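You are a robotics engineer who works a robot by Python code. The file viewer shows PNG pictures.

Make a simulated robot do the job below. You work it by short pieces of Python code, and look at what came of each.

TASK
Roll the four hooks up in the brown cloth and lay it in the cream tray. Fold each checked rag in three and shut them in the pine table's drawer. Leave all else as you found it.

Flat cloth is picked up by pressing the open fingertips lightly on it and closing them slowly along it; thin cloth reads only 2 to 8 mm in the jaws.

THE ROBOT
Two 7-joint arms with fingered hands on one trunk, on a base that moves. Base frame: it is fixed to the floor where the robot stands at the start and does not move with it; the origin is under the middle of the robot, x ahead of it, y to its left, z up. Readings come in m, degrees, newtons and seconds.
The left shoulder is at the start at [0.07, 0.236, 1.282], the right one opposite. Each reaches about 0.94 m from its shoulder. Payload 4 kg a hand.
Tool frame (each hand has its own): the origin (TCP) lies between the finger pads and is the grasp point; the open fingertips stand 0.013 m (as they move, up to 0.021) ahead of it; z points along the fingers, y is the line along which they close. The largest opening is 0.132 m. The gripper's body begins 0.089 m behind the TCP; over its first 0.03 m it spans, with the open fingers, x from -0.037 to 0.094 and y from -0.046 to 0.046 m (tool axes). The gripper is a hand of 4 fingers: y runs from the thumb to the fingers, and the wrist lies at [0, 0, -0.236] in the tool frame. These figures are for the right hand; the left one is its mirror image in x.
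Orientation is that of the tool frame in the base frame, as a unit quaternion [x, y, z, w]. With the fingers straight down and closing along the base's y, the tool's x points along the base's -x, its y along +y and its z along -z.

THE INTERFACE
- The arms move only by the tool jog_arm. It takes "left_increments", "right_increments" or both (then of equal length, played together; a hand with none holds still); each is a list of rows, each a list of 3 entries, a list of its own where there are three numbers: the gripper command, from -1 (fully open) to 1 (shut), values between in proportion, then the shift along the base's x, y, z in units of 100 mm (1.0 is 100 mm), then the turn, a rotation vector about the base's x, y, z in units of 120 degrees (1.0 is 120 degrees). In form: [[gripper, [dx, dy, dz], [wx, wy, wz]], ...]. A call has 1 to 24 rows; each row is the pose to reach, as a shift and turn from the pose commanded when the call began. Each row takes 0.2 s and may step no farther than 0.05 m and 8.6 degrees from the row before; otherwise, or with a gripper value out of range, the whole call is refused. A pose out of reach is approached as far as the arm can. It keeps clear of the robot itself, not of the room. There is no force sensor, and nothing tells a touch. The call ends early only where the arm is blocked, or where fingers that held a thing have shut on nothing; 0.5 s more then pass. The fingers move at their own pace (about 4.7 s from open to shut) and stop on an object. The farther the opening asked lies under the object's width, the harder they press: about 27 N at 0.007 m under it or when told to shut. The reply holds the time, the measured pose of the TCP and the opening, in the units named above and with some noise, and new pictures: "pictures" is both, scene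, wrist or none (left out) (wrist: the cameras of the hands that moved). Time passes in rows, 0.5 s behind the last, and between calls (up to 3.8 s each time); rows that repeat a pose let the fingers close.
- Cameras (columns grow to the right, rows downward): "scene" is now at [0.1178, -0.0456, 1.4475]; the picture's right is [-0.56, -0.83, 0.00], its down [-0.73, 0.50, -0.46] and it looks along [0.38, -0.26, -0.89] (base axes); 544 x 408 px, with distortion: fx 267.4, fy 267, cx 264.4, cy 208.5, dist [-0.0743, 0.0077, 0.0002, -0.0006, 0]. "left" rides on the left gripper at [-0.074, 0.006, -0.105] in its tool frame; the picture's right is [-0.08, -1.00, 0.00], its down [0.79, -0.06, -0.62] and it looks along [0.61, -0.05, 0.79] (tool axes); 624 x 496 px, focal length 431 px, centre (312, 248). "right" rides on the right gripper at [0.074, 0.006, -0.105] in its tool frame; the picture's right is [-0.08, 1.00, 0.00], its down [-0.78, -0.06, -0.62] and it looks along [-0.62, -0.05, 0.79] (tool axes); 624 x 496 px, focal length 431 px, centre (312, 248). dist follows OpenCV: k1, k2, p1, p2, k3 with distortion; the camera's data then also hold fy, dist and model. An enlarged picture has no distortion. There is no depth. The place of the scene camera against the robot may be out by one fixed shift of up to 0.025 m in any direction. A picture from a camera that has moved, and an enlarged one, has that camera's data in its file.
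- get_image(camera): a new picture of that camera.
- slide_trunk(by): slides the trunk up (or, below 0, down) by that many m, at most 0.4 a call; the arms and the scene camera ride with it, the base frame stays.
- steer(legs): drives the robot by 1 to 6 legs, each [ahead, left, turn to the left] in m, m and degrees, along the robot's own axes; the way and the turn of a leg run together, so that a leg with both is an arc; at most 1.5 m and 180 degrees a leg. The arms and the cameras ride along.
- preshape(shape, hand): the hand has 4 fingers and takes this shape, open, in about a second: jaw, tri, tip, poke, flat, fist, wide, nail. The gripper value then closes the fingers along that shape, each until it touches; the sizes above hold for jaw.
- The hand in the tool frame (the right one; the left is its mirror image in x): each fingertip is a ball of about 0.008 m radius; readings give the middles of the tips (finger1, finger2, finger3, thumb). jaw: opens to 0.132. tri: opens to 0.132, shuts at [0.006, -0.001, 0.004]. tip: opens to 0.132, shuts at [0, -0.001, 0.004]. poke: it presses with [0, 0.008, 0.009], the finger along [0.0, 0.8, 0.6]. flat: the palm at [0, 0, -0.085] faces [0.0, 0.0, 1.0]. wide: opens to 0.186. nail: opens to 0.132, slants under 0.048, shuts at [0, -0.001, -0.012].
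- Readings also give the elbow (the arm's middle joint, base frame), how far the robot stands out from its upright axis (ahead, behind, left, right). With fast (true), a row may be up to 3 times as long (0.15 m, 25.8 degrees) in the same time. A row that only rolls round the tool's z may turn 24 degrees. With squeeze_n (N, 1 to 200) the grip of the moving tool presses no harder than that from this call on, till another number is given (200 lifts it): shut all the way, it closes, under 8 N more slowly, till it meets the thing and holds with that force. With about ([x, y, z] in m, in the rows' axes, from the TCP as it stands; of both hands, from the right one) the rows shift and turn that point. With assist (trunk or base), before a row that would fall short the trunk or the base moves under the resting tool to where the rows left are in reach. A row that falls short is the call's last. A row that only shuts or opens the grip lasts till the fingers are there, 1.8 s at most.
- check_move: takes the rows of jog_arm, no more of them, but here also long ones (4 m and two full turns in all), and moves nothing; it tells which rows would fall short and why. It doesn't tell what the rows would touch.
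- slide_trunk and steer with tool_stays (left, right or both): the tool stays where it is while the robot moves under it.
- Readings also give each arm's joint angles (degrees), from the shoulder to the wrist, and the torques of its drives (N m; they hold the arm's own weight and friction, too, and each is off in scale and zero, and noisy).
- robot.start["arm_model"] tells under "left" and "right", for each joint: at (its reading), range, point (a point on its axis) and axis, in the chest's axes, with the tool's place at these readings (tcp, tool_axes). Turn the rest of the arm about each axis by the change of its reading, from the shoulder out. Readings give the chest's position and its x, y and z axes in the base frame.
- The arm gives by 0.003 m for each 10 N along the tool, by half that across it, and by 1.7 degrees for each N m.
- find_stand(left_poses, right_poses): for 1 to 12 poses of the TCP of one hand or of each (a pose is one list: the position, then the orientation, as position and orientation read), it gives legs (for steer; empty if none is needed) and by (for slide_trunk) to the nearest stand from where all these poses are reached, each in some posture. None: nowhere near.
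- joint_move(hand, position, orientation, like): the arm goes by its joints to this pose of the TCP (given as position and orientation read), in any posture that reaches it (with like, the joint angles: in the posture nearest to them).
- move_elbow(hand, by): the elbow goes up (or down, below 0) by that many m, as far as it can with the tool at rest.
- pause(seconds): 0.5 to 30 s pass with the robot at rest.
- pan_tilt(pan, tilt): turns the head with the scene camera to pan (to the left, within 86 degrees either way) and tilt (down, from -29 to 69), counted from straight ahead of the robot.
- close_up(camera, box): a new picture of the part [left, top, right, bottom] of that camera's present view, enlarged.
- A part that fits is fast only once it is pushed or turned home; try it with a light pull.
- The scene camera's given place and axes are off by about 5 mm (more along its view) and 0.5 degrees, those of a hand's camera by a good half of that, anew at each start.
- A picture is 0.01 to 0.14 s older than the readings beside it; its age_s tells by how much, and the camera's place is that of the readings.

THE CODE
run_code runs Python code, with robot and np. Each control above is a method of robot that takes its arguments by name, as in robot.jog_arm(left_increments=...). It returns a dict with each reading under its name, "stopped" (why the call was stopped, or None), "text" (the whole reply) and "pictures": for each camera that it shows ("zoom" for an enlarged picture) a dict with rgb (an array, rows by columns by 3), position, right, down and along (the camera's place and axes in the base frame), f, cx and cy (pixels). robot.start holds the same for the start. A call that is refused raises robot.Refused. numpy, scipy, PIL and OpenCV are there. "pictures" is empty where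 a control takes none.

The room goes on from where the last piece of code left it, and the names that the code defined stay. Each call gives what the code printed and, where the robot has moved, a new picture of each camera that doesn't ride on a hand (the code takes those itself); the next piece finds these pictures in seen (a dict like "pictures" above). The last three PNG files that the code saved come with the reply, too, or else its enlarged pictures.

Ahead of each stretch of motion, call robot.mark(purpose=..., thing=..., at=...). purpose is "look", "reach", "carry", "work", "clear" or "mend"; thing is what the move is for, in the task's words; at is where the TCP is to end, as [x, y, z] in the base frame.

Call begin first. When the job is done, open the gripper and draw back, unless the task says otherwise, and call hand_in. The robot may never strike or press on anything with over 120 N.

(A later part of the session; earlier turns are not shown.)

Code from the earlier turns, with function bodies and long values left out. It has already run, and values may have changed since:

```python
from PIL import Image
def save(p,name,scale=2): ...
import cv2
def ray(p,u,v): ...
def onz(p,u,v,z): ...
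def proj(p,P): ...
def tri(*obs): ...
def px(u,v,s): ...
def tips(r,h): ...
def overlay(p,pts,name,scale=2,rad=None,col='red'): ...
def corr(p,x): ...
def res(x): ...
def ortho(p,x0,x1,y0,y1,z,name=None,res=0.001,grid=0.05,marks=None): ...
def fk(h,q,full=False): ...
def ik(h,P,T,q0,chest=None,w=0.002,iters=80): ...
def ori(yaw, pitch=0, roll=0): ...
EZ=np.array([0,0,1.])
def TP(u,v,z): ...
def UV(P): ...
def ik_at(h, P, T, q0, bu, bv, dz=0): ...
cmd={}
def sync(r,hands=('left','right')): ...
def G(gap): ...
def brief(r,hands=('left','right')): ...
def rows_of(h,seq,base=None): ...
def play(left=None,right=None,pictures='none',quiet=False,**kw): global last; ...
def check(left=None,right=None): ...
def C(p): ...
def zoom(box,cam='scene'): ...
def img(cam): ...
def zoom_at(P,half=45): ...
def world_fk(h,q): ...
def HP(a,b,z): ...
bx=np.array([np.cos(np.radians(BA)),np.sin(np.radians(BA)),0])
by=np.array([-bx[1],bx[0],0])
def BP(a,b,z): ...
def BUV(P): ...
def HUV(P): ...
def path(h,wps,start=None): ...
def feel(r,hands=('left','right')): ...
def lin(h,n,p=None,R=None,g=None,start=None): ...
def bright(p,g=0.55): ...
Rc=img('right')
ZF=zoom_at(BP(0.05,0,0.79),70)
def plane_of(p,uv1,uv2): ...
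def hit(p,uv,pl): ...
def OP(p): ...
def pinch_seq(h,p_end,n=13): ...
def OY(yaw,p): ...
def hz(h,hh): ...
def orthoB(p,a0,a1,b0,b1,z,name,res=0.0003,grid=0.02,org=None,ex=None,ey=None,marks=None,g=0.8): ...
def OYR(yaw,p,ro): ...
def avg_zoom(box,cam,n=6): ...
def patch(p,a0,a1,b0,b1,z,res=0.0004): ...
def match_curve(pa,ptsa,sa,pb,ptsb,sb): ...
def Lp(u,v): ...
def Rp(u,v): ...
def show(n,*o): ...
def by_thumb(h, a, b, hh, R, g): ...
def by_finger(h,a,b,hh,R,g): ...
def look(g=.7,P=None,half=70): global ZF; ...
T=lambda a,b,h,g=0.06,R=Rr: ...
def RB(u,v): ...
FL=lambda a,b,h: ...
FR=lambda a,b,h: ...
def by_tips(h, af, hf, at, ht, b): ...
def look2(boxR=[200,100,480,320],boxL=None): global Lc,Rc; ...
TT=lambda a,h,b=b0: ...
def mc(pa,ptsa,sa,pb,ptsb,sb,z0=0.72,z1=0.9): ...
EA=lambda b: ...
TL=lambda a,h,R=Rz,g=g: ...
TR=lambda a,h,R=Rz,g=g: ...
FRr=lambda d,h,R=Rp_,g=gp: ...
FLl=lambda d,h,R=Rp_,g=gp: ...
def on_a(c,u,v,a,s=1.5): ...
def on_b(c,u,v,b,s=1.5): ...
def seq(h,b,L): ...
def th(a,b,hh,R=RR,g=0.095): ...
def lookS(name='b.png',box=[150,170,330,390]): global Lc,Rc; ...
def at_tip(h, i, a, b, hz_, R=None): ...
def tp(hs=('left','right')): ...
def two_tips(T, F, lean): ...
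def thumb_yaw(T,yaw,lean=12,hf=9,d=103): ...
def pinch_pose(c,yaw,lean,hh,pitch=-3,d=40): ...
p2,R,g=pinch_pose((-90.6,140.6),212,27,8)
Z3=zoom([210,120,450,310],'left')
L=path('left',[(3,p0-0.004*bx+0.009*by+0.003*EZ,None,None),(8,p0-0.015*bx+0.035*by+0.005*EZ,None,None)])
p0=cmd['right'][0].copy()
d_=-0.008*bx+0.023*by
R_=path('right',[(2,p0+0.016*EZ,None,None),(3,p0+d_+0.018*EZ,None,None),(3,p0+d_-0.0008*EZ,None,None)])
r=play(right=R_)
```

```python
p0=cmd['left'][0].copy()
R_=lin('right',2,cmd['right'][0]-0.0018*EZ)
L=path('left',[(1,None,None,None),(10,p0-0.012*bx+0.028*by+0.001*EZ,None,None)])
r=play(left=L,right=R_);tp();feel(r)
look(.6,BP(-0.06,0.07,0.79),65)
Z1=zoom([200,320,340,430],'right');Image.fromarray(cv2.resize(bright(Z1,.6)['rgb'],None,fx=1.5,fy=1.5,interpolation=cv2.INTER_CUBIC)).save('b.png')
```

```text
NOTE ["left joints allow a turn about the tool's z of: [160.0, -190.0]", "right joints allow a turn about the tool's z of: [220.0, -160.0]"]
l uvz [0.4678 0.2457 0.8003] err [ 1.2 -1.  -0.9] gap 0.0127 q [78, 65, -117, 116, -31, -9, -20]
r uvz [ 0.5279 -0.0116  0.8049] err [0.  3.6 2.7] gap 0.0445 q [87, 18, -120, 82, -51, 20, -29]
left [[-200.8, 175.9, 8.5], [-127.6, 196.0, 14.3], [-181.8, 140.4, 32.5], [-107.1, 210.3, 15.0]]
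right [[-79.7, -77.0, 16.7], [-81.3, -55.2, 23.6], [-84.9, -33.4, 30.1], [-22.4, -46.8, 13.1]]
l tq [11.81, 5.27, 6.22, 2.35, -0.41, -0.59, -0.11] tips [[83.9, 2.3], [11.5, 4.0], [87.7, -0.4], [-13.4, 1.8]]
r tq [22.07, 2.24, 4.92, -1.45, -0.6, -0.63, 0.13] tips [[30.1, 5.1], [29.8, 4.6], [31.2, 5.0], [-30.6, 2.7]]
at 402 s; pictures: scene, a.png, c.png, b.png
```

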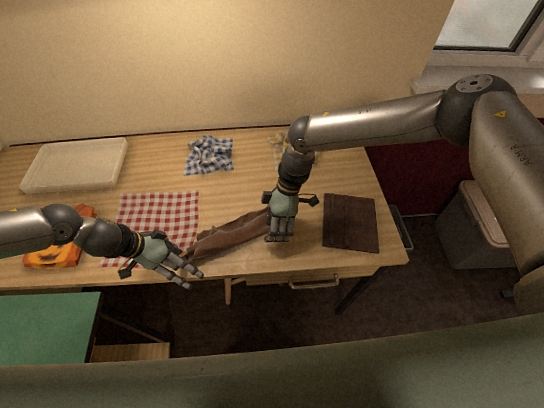

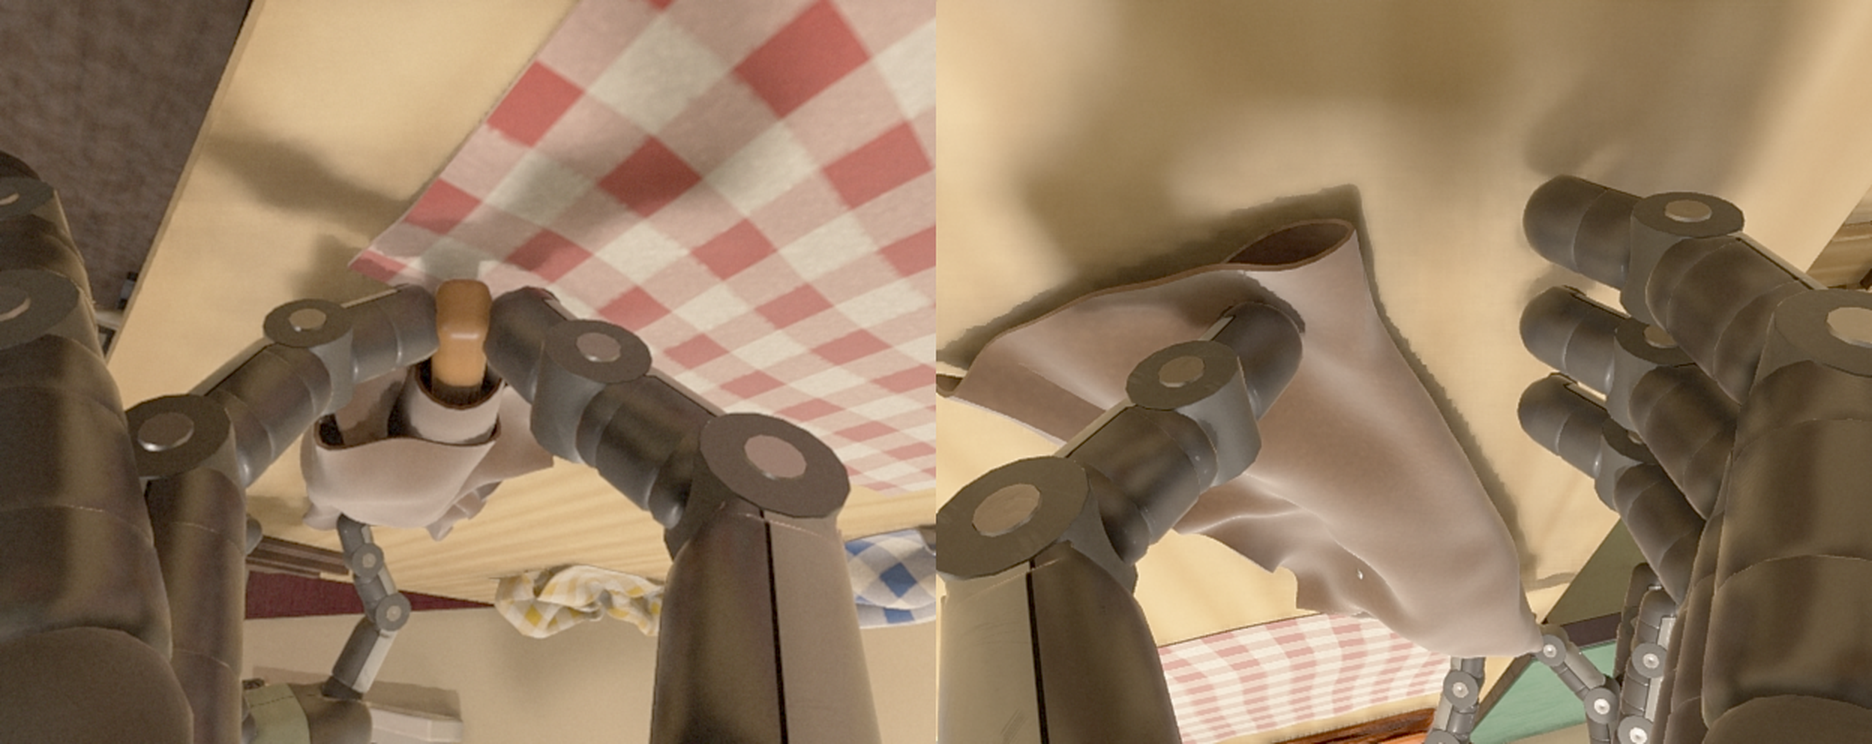

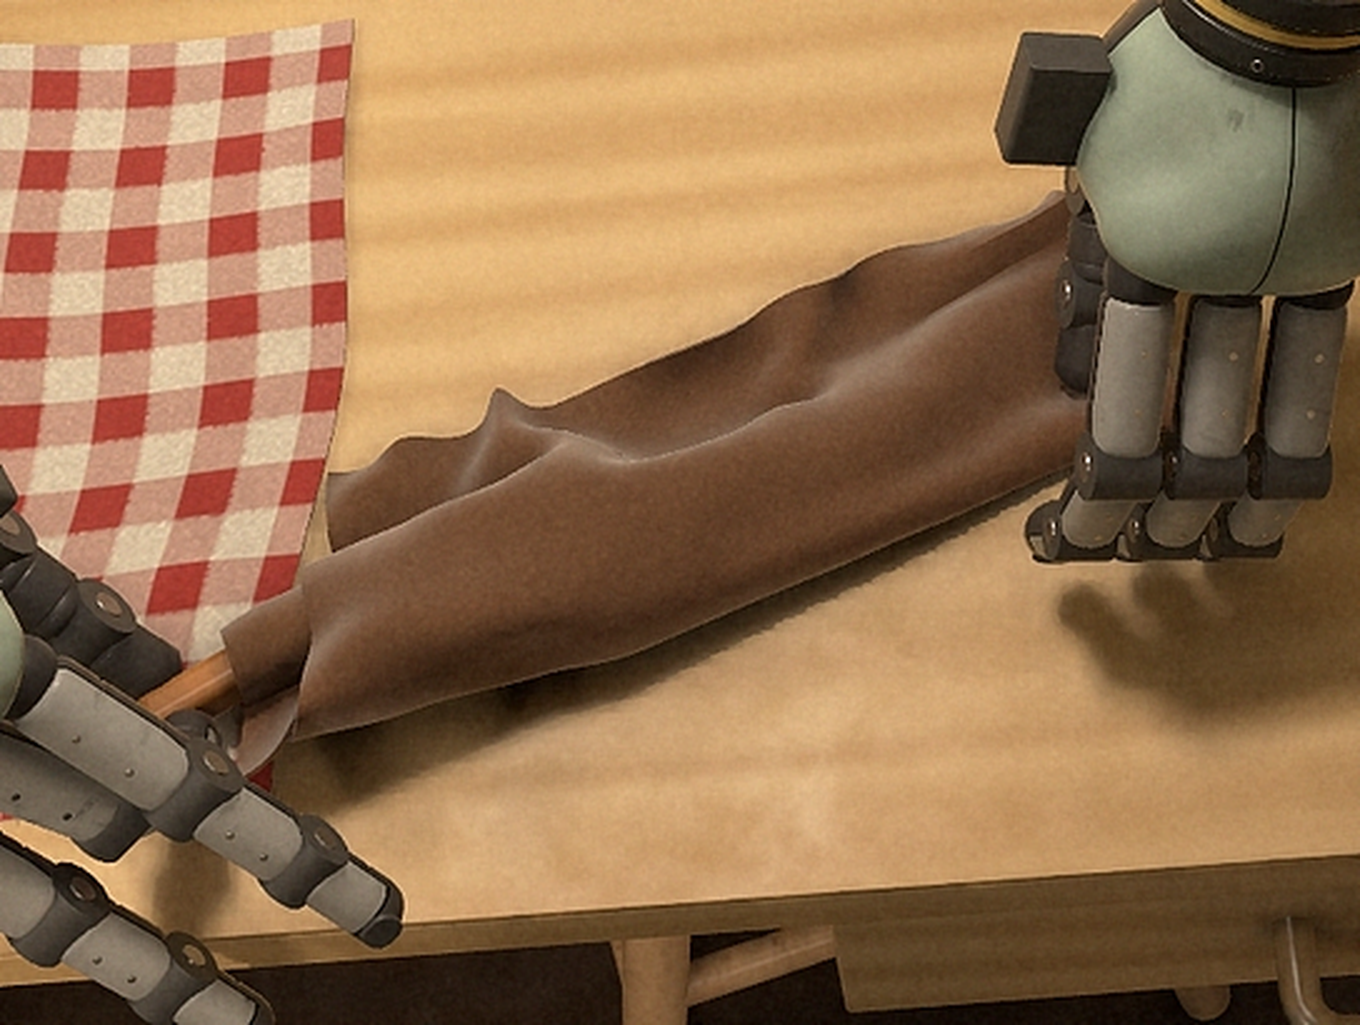

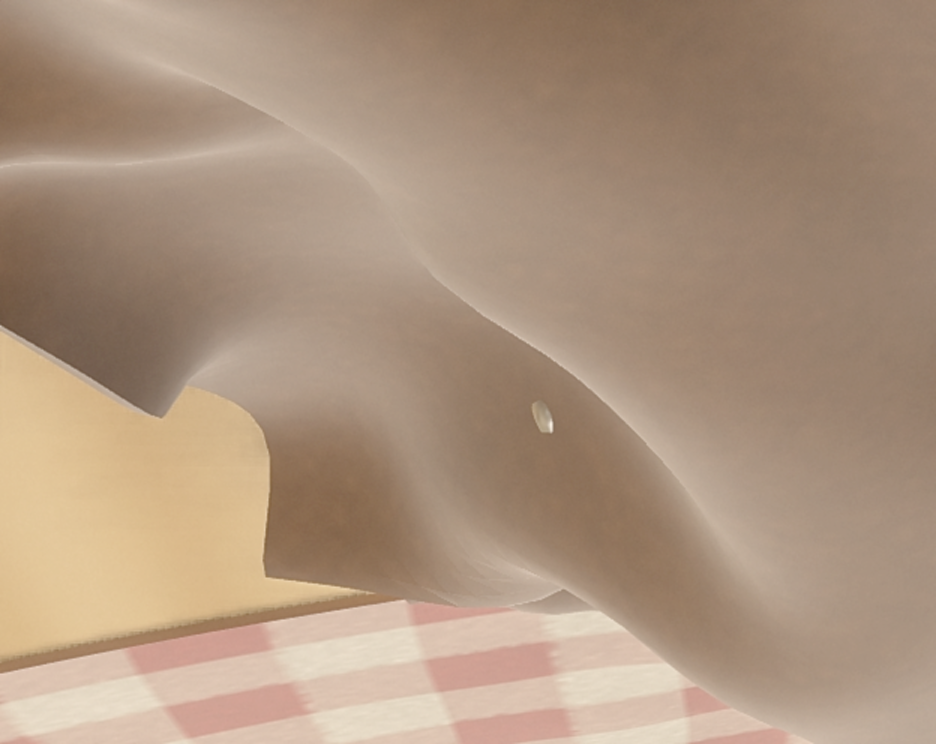

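```python
p0=cmd['left'][0].copy()
L=lin('left',4,p0-0.002*bx+0.006*by)
r=play(left=L);feel(r)
look(.6,BP(-0.06,0.09,0.79),70)
Z1=zoom([200,320,340,430],'right');Z2=zoom([190,170,390,370],'left')
Image.fromarray(np.concatenate([cv2.resize(bright(z,.55)['rgb'],None,fx=1.5,fy=1.5,interpolation=cv2.INTER_CUBIC) for z in (Z2,Z1)],1)).save('b.png')
```

```text
NOTE ["left joints allow a turn about the tool's z of: [150.0, -190.0]"]
l uvz [0.4656 0.2528 0.8009] err [ 1.   0.1 -0.3] gap 0.0125 q [78, 66, -117, 116, -31, -9, -21]
l tq [11.83, 2.64, 7.55, 3.1, 0.62, 0.12, -0.1] tips [[83.9, 2.3], [11.5, 4.0], [87.7, -0.4], [-13.4, 1.8]]
r tq [21.26, 1.15, 5.38, -1.01, -0.4, -0.3, 0.11] tips [[30.1, 5.1], [29.8, 4.6], [31.2, 5.0], [-31.6, 4.4]]
at 408 s; pictures: scene, a.png, c.png, b.png
```

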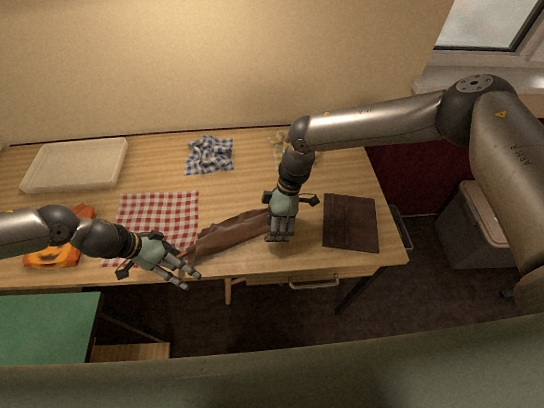

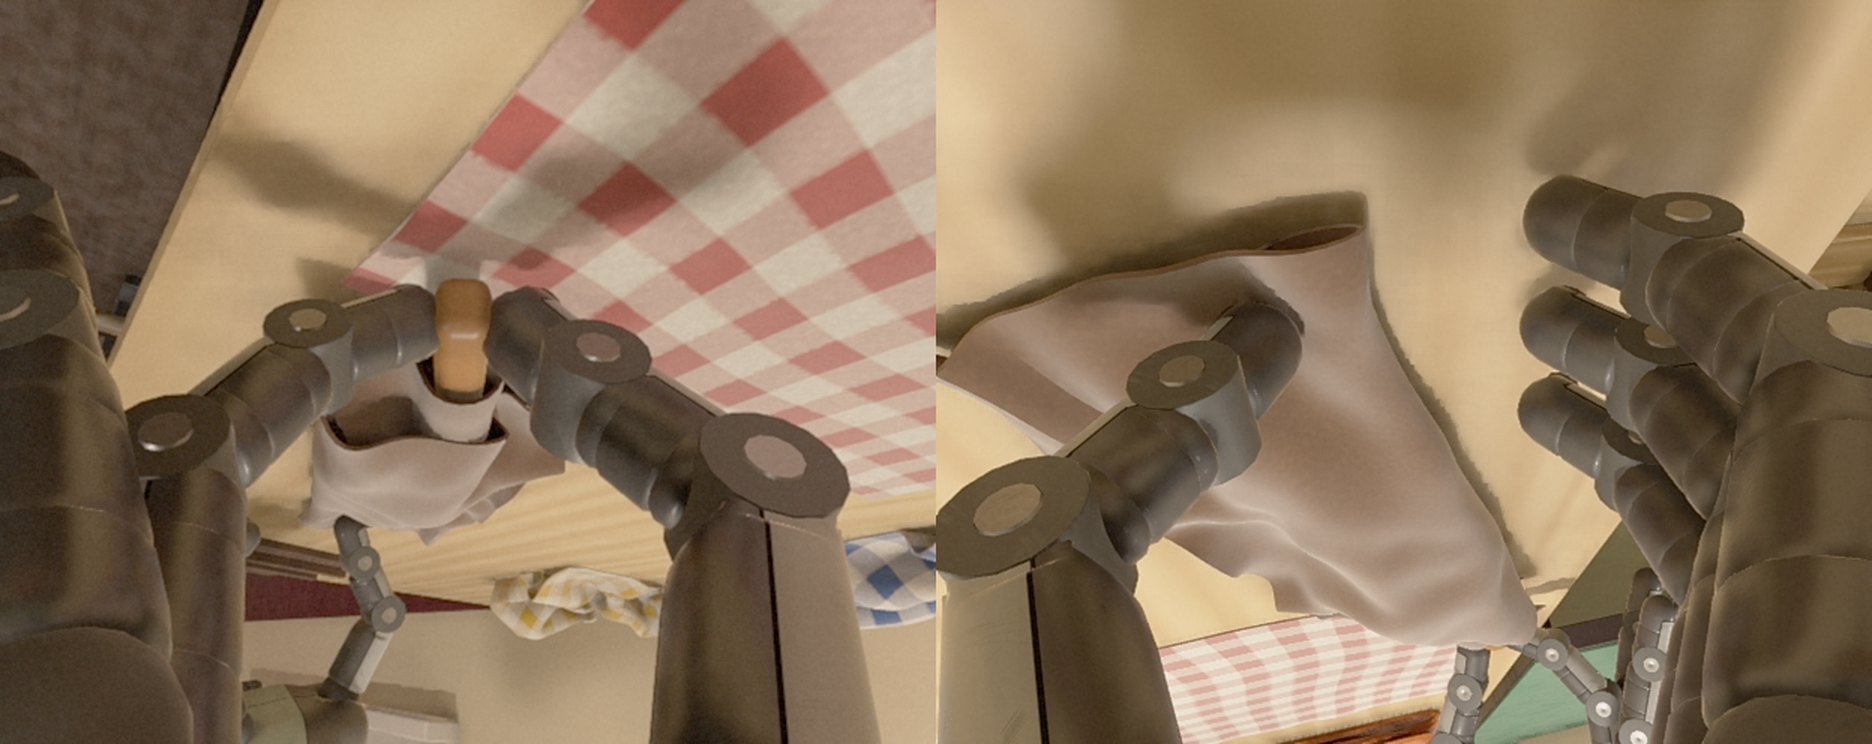

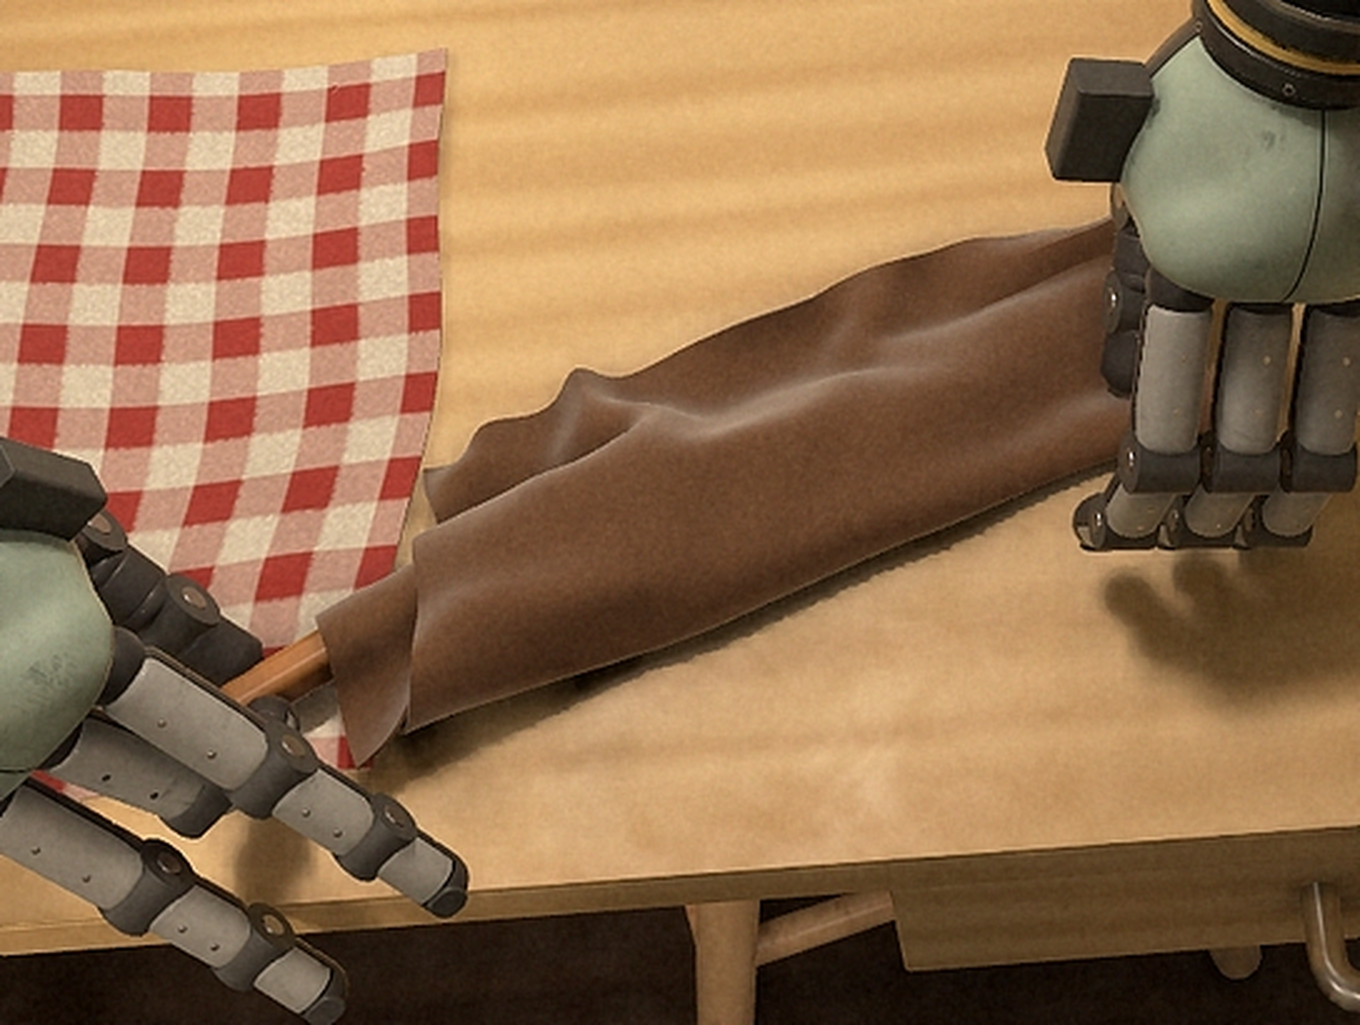

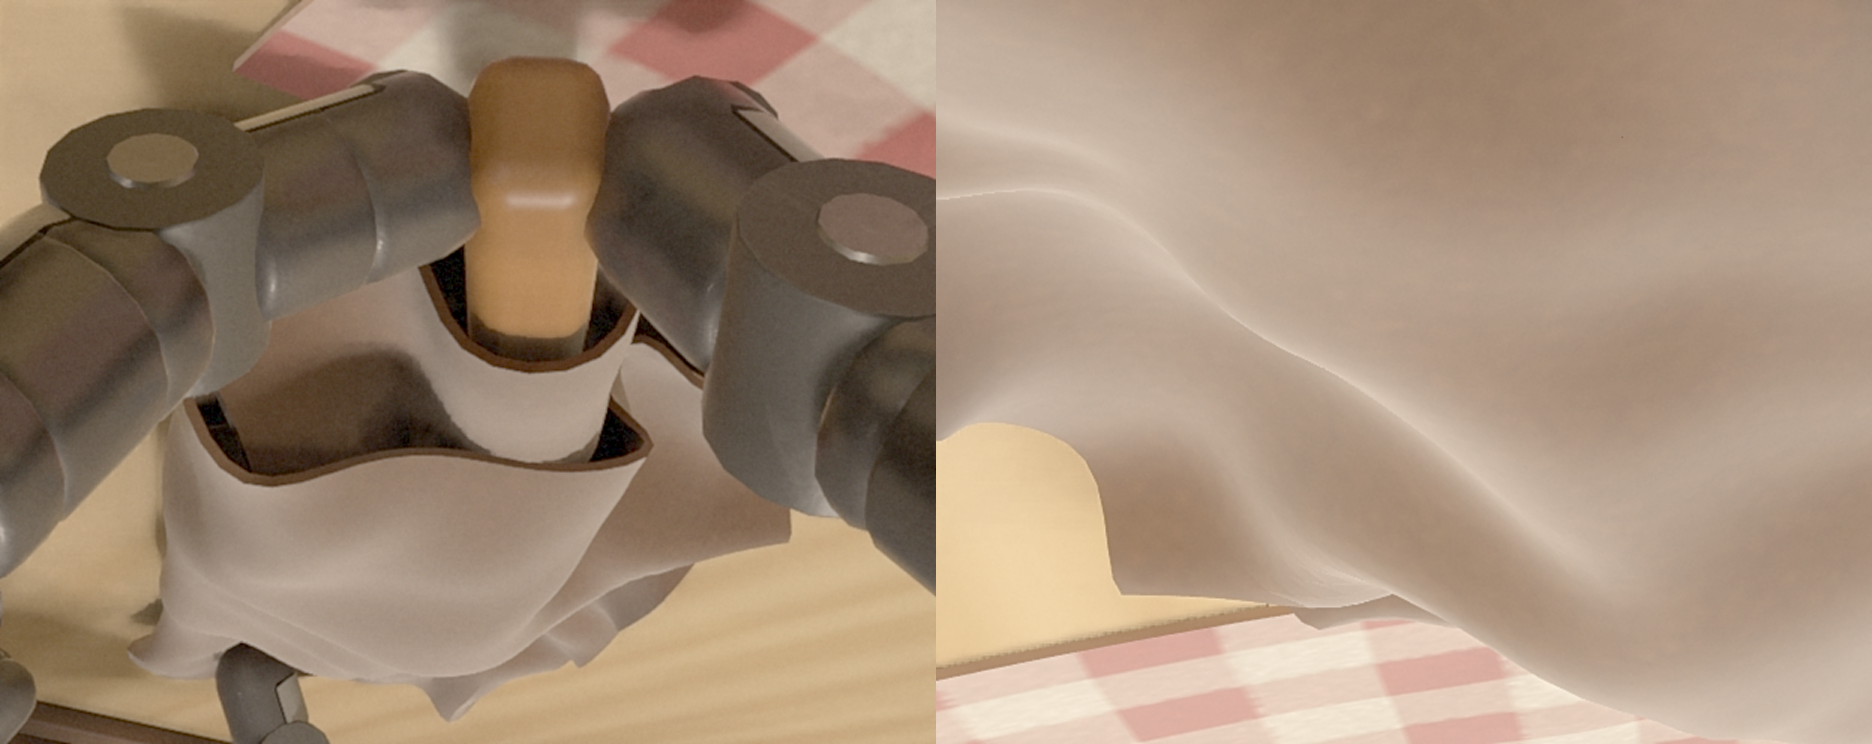

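```python
orthoB(ZF,-0.16,0.05,-0.08,0.24,0.797,'c.png',res=0.00025)
orthoB(Rc,-0.16,0.05,-0.08,0.24,0.797,'a.png',res=0.00025,g=.6)
tp()
```

```text
left [[-203.1, 182.9, 9.2], [-129.9, 203.1, 14.9], [-184.0, 147.3, 33.0], [-109.4, 217.3, 15.6]]
right [[-79.2, -77.3, 17.2], [-80.8, -55.5, 24.1], [-84.2, -33.8, 30.5], [-21.3, -46.8, 11.6]]
at 408 s; pictures: c.png, a.png
```

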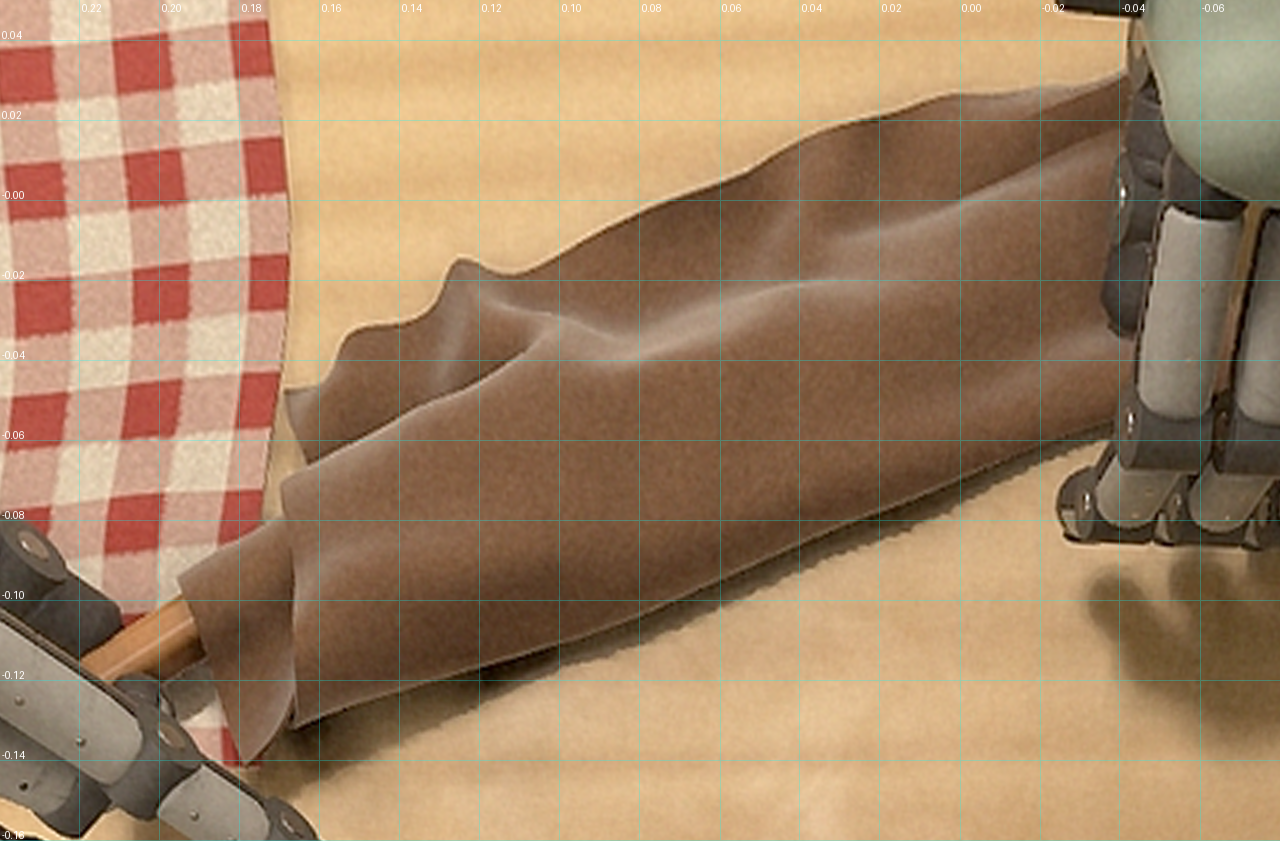

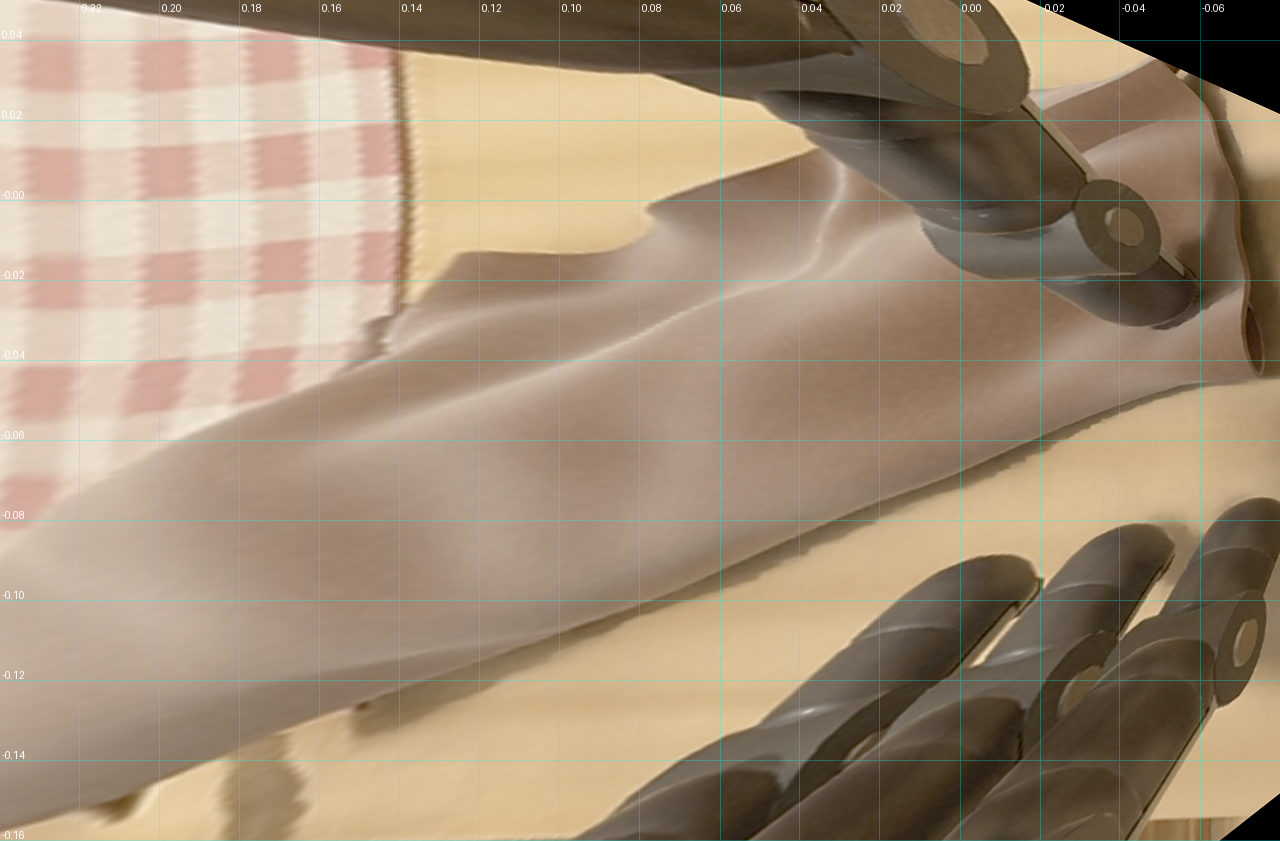

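```python
def press_pose(h_): return two_tips((-15,84,h_+14),(-72,61,h_),0)
p0=cmd['right'][0].copy()
p1,R1,_=press_pose(50);p2,_,_=press_pose(27)
R_=path('right',[(3,p0+0.035*EZ+0.01*by,None,None),(7,p1,R1,None),(4,p2,R1,None)]);R_+=[R_[-1]]
check(right=R_)
r=play(right=R_);tp(['right']);feel(r)
look(.6,BP(-0.06,0.09,0.79),70)
```

```text
every row is in reach
right fingertips at the last pose, as now bent (base frame): [[0.524, 0.03, 0.81], [0.518, 0.052, 0.81], [0.511, 0.074, 0.81], [0.576, 0.067, 0.825]]
NOTE ["right joints allow a turn about the tool's z of: [210.0, -170.0]"]
r uvz [0.5369 0.1115 0.8216] err [0.1 0.  0.5] gap 0.0445 q [92, -4, -121, 86, -55, -8, -19]
right [[-63.6, 39.8, 27.0], [-71.9, 61.1, 27.6], [-81.6, 81.9, 26.9], [-16.2, 83.0, 41.2]]
l tq [12.09, 2.65, 7.6, 3.43, 0.66, 0.11, -0.09] tips [[83.9, 2.3], [11.5, 4.0], [87.7, -0.4], [-13.4, 1.8]]
r tq [22.96, 0.84, 8.01, -0.88, 0.11, -0.25, -0.04] tips [[30.1, 5.1], [29.8, 4.6], [31.2, 5.0], [-31.6, 4.4]]
at 412 s; pictures: scene, a.png, c.png
```

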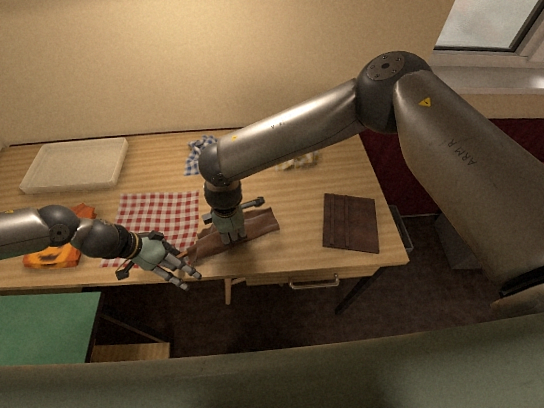

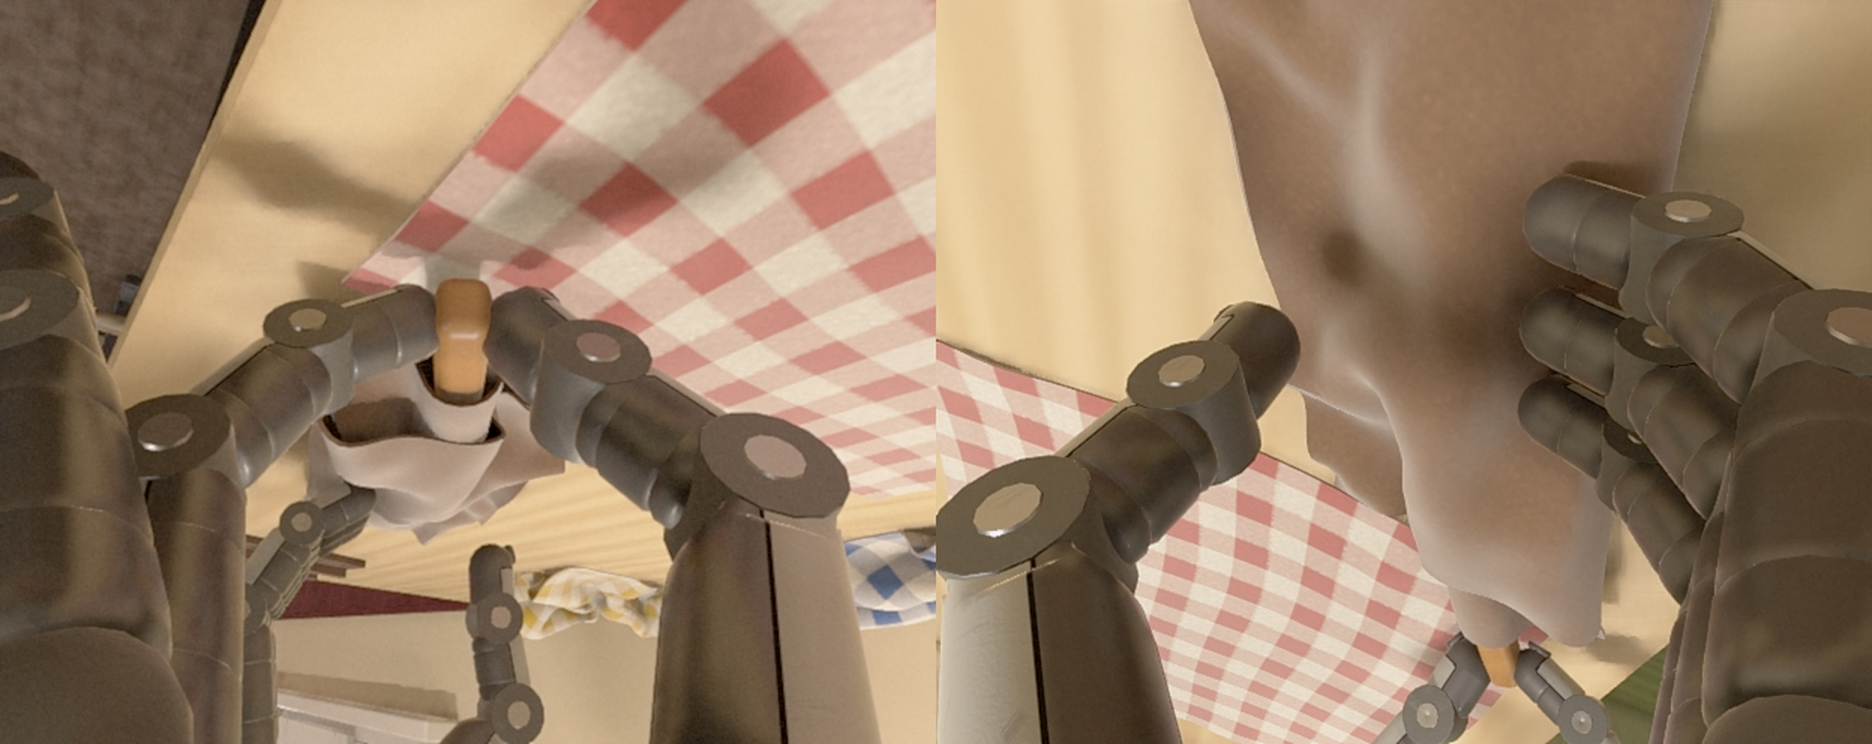

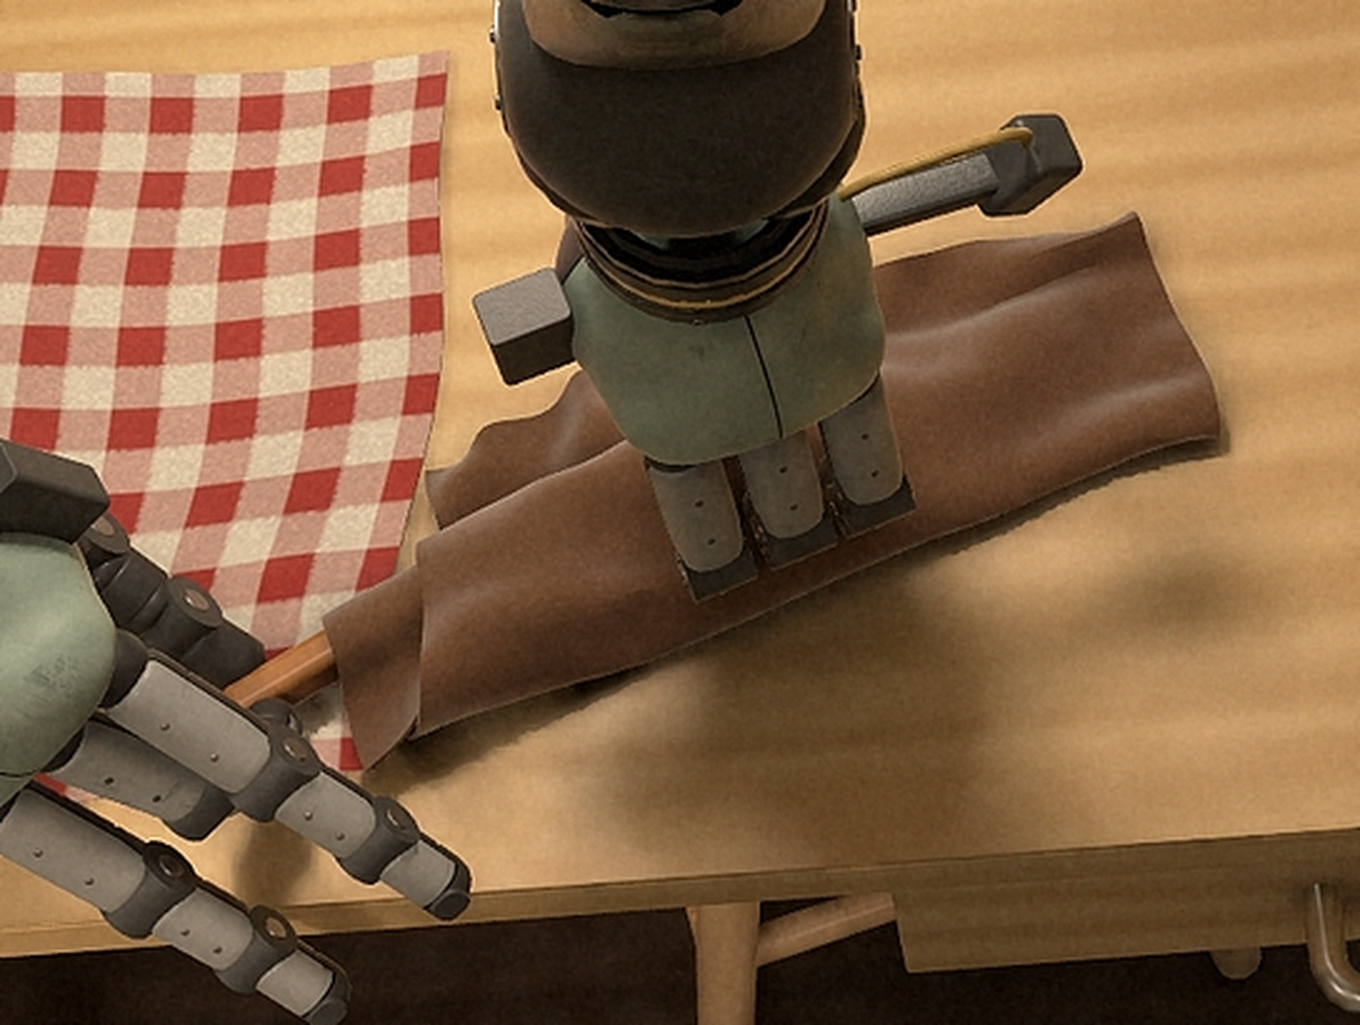

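```python
R_=lin('right',4,cmd['right'][0]-0.007*EZ)
r=play(right=R_);tp(['right']);feel(r)
look(.6)
```

```text
NOTE ["right joints allow a turn about the tool's z of: [210.0, -170.0]"]
r uvz [0.5361 0.1117 0.8174] err [-0.7  0.3  3.3] gap 0.0442 q [91, -4, -121, 86, -54, -8, -20]
right [[-64.5, 40.0, 23.0], [-71.9, 61.2, 23.0], [-80.6, 82.4, 23.1], [-17.0, 83.2, 36.8]]
l tq [11.77, 2.52, 7.61, 3.14, 0.6, 0.15, -0.12] tips [[83.9, 2.3], [11.5, 4.0], [87.7, -0.4], [-13.4, 1.8]]
r tq [19.82, 0.19, 6.55, -1.11, 0.05, -0.09, -0.02] tips [[30.1, 5.1], [29.1, 5.3], [29.3, 5.2], [-31.6, 4.4]]
at 413 s; pictures: scene, a.png
```

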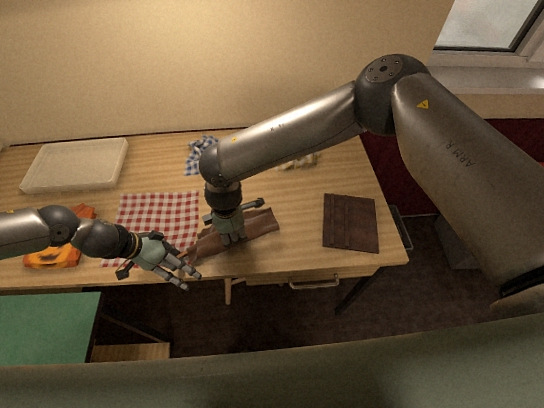

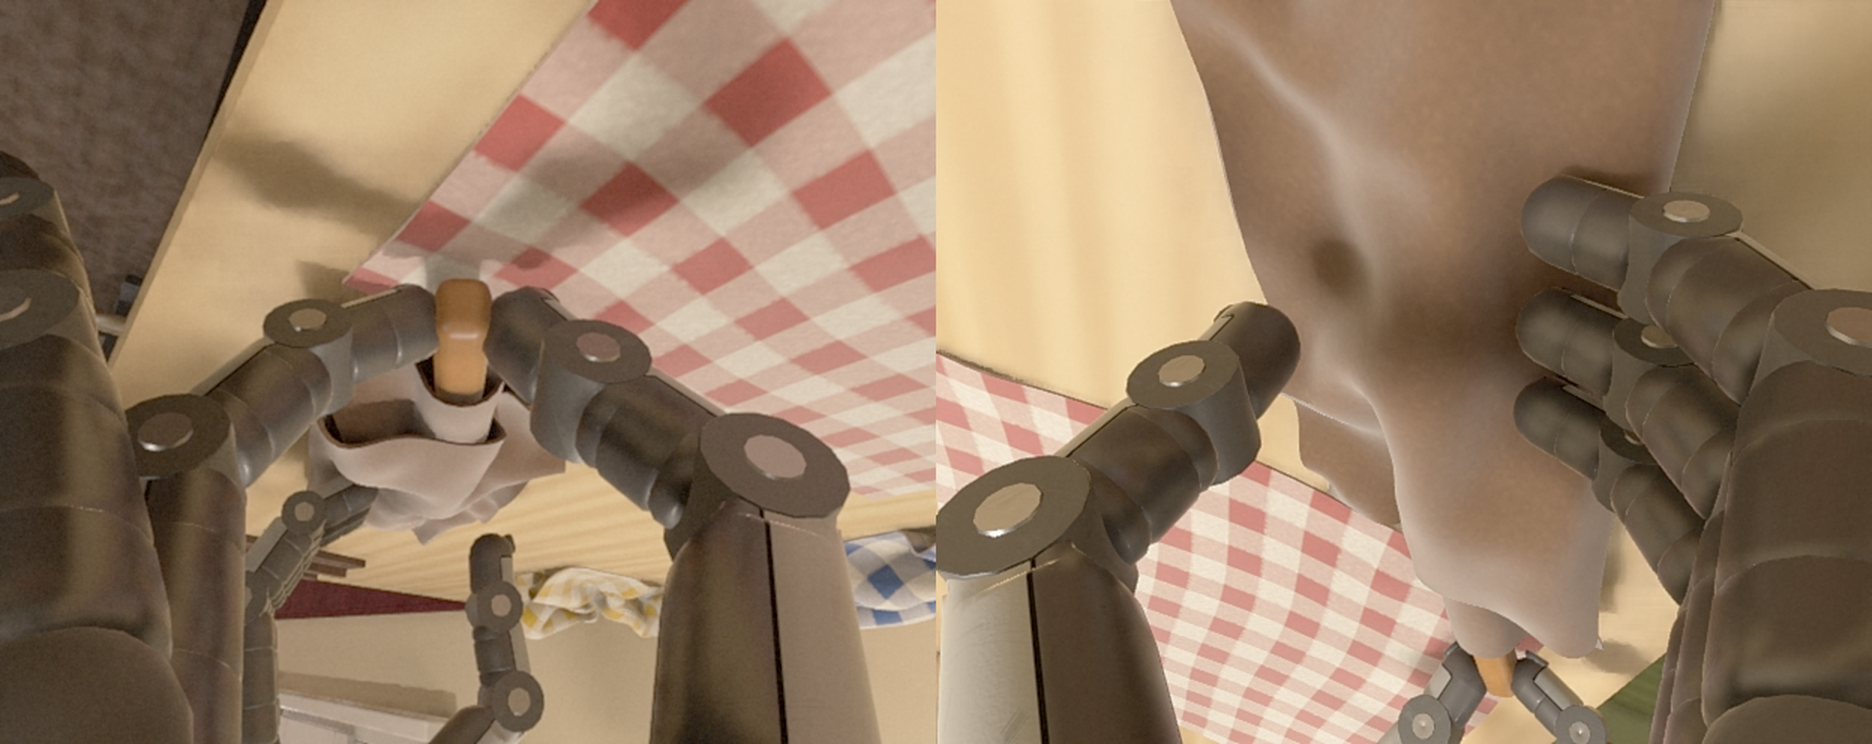

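```python
p0=cmd['left'][0].copy()
R_=lin('right',2,cmd['right'][0]-0.002*EZ)
L=path('left',[(1,None,None,None),(11,p0-0.012*bx+0.025*by,None,None)])
r=play(left=L,right=R_);tp();feel(r)
look(.6,BP(-0.08,0.13,0.79),70)
```

```text
NOTE ["left joints allow a turn about the tool's z of: [150.0, -200.0]", "right joints allow a turn about the tool's z of: [210.0, -170.0]"]
l uvz [0.4537 0.2777 0.8012] err [ 0.3 -0.3  0. ] gap 0.0125 q [78, 70, -117, 116, -31, -7, -24]
r uvz [0.5369 0.1119 0.8177] err [0.2 0.4 5.6] gap 0.045 q [91, -4, -121, 85, -54, -8, -20]
left [[-215.8, 207.5, 9.5], [-142.6, 227.6, 15.2], [-196.7, 171.8, 33.3], [-122.0, 241.8, 15.9]]
right [[-64.6, 39.4, 23.6], [-73.1, 60.6, 23.5], [-82.4, 82.3, 23.6], [-16.1, 83.4, 37.0]]
l tq [11.65, 3.21, 7.41, 3.52, 0.55, 0.2, -0.14] tips [[83.9, 2.3], [11.5, 4.0], [87.7, -0.4], [-13.4, 1.8]]
r tq [16.7, 0.08, 4.95, -0.65, 0.16, 0.1, 0.0] tips [[31.2, 4.6], [31.2, 4.8], [31.8, 4.6], [-31.6, 4.4]]
at 416 s; pictures: scene, a.png, c.png
```

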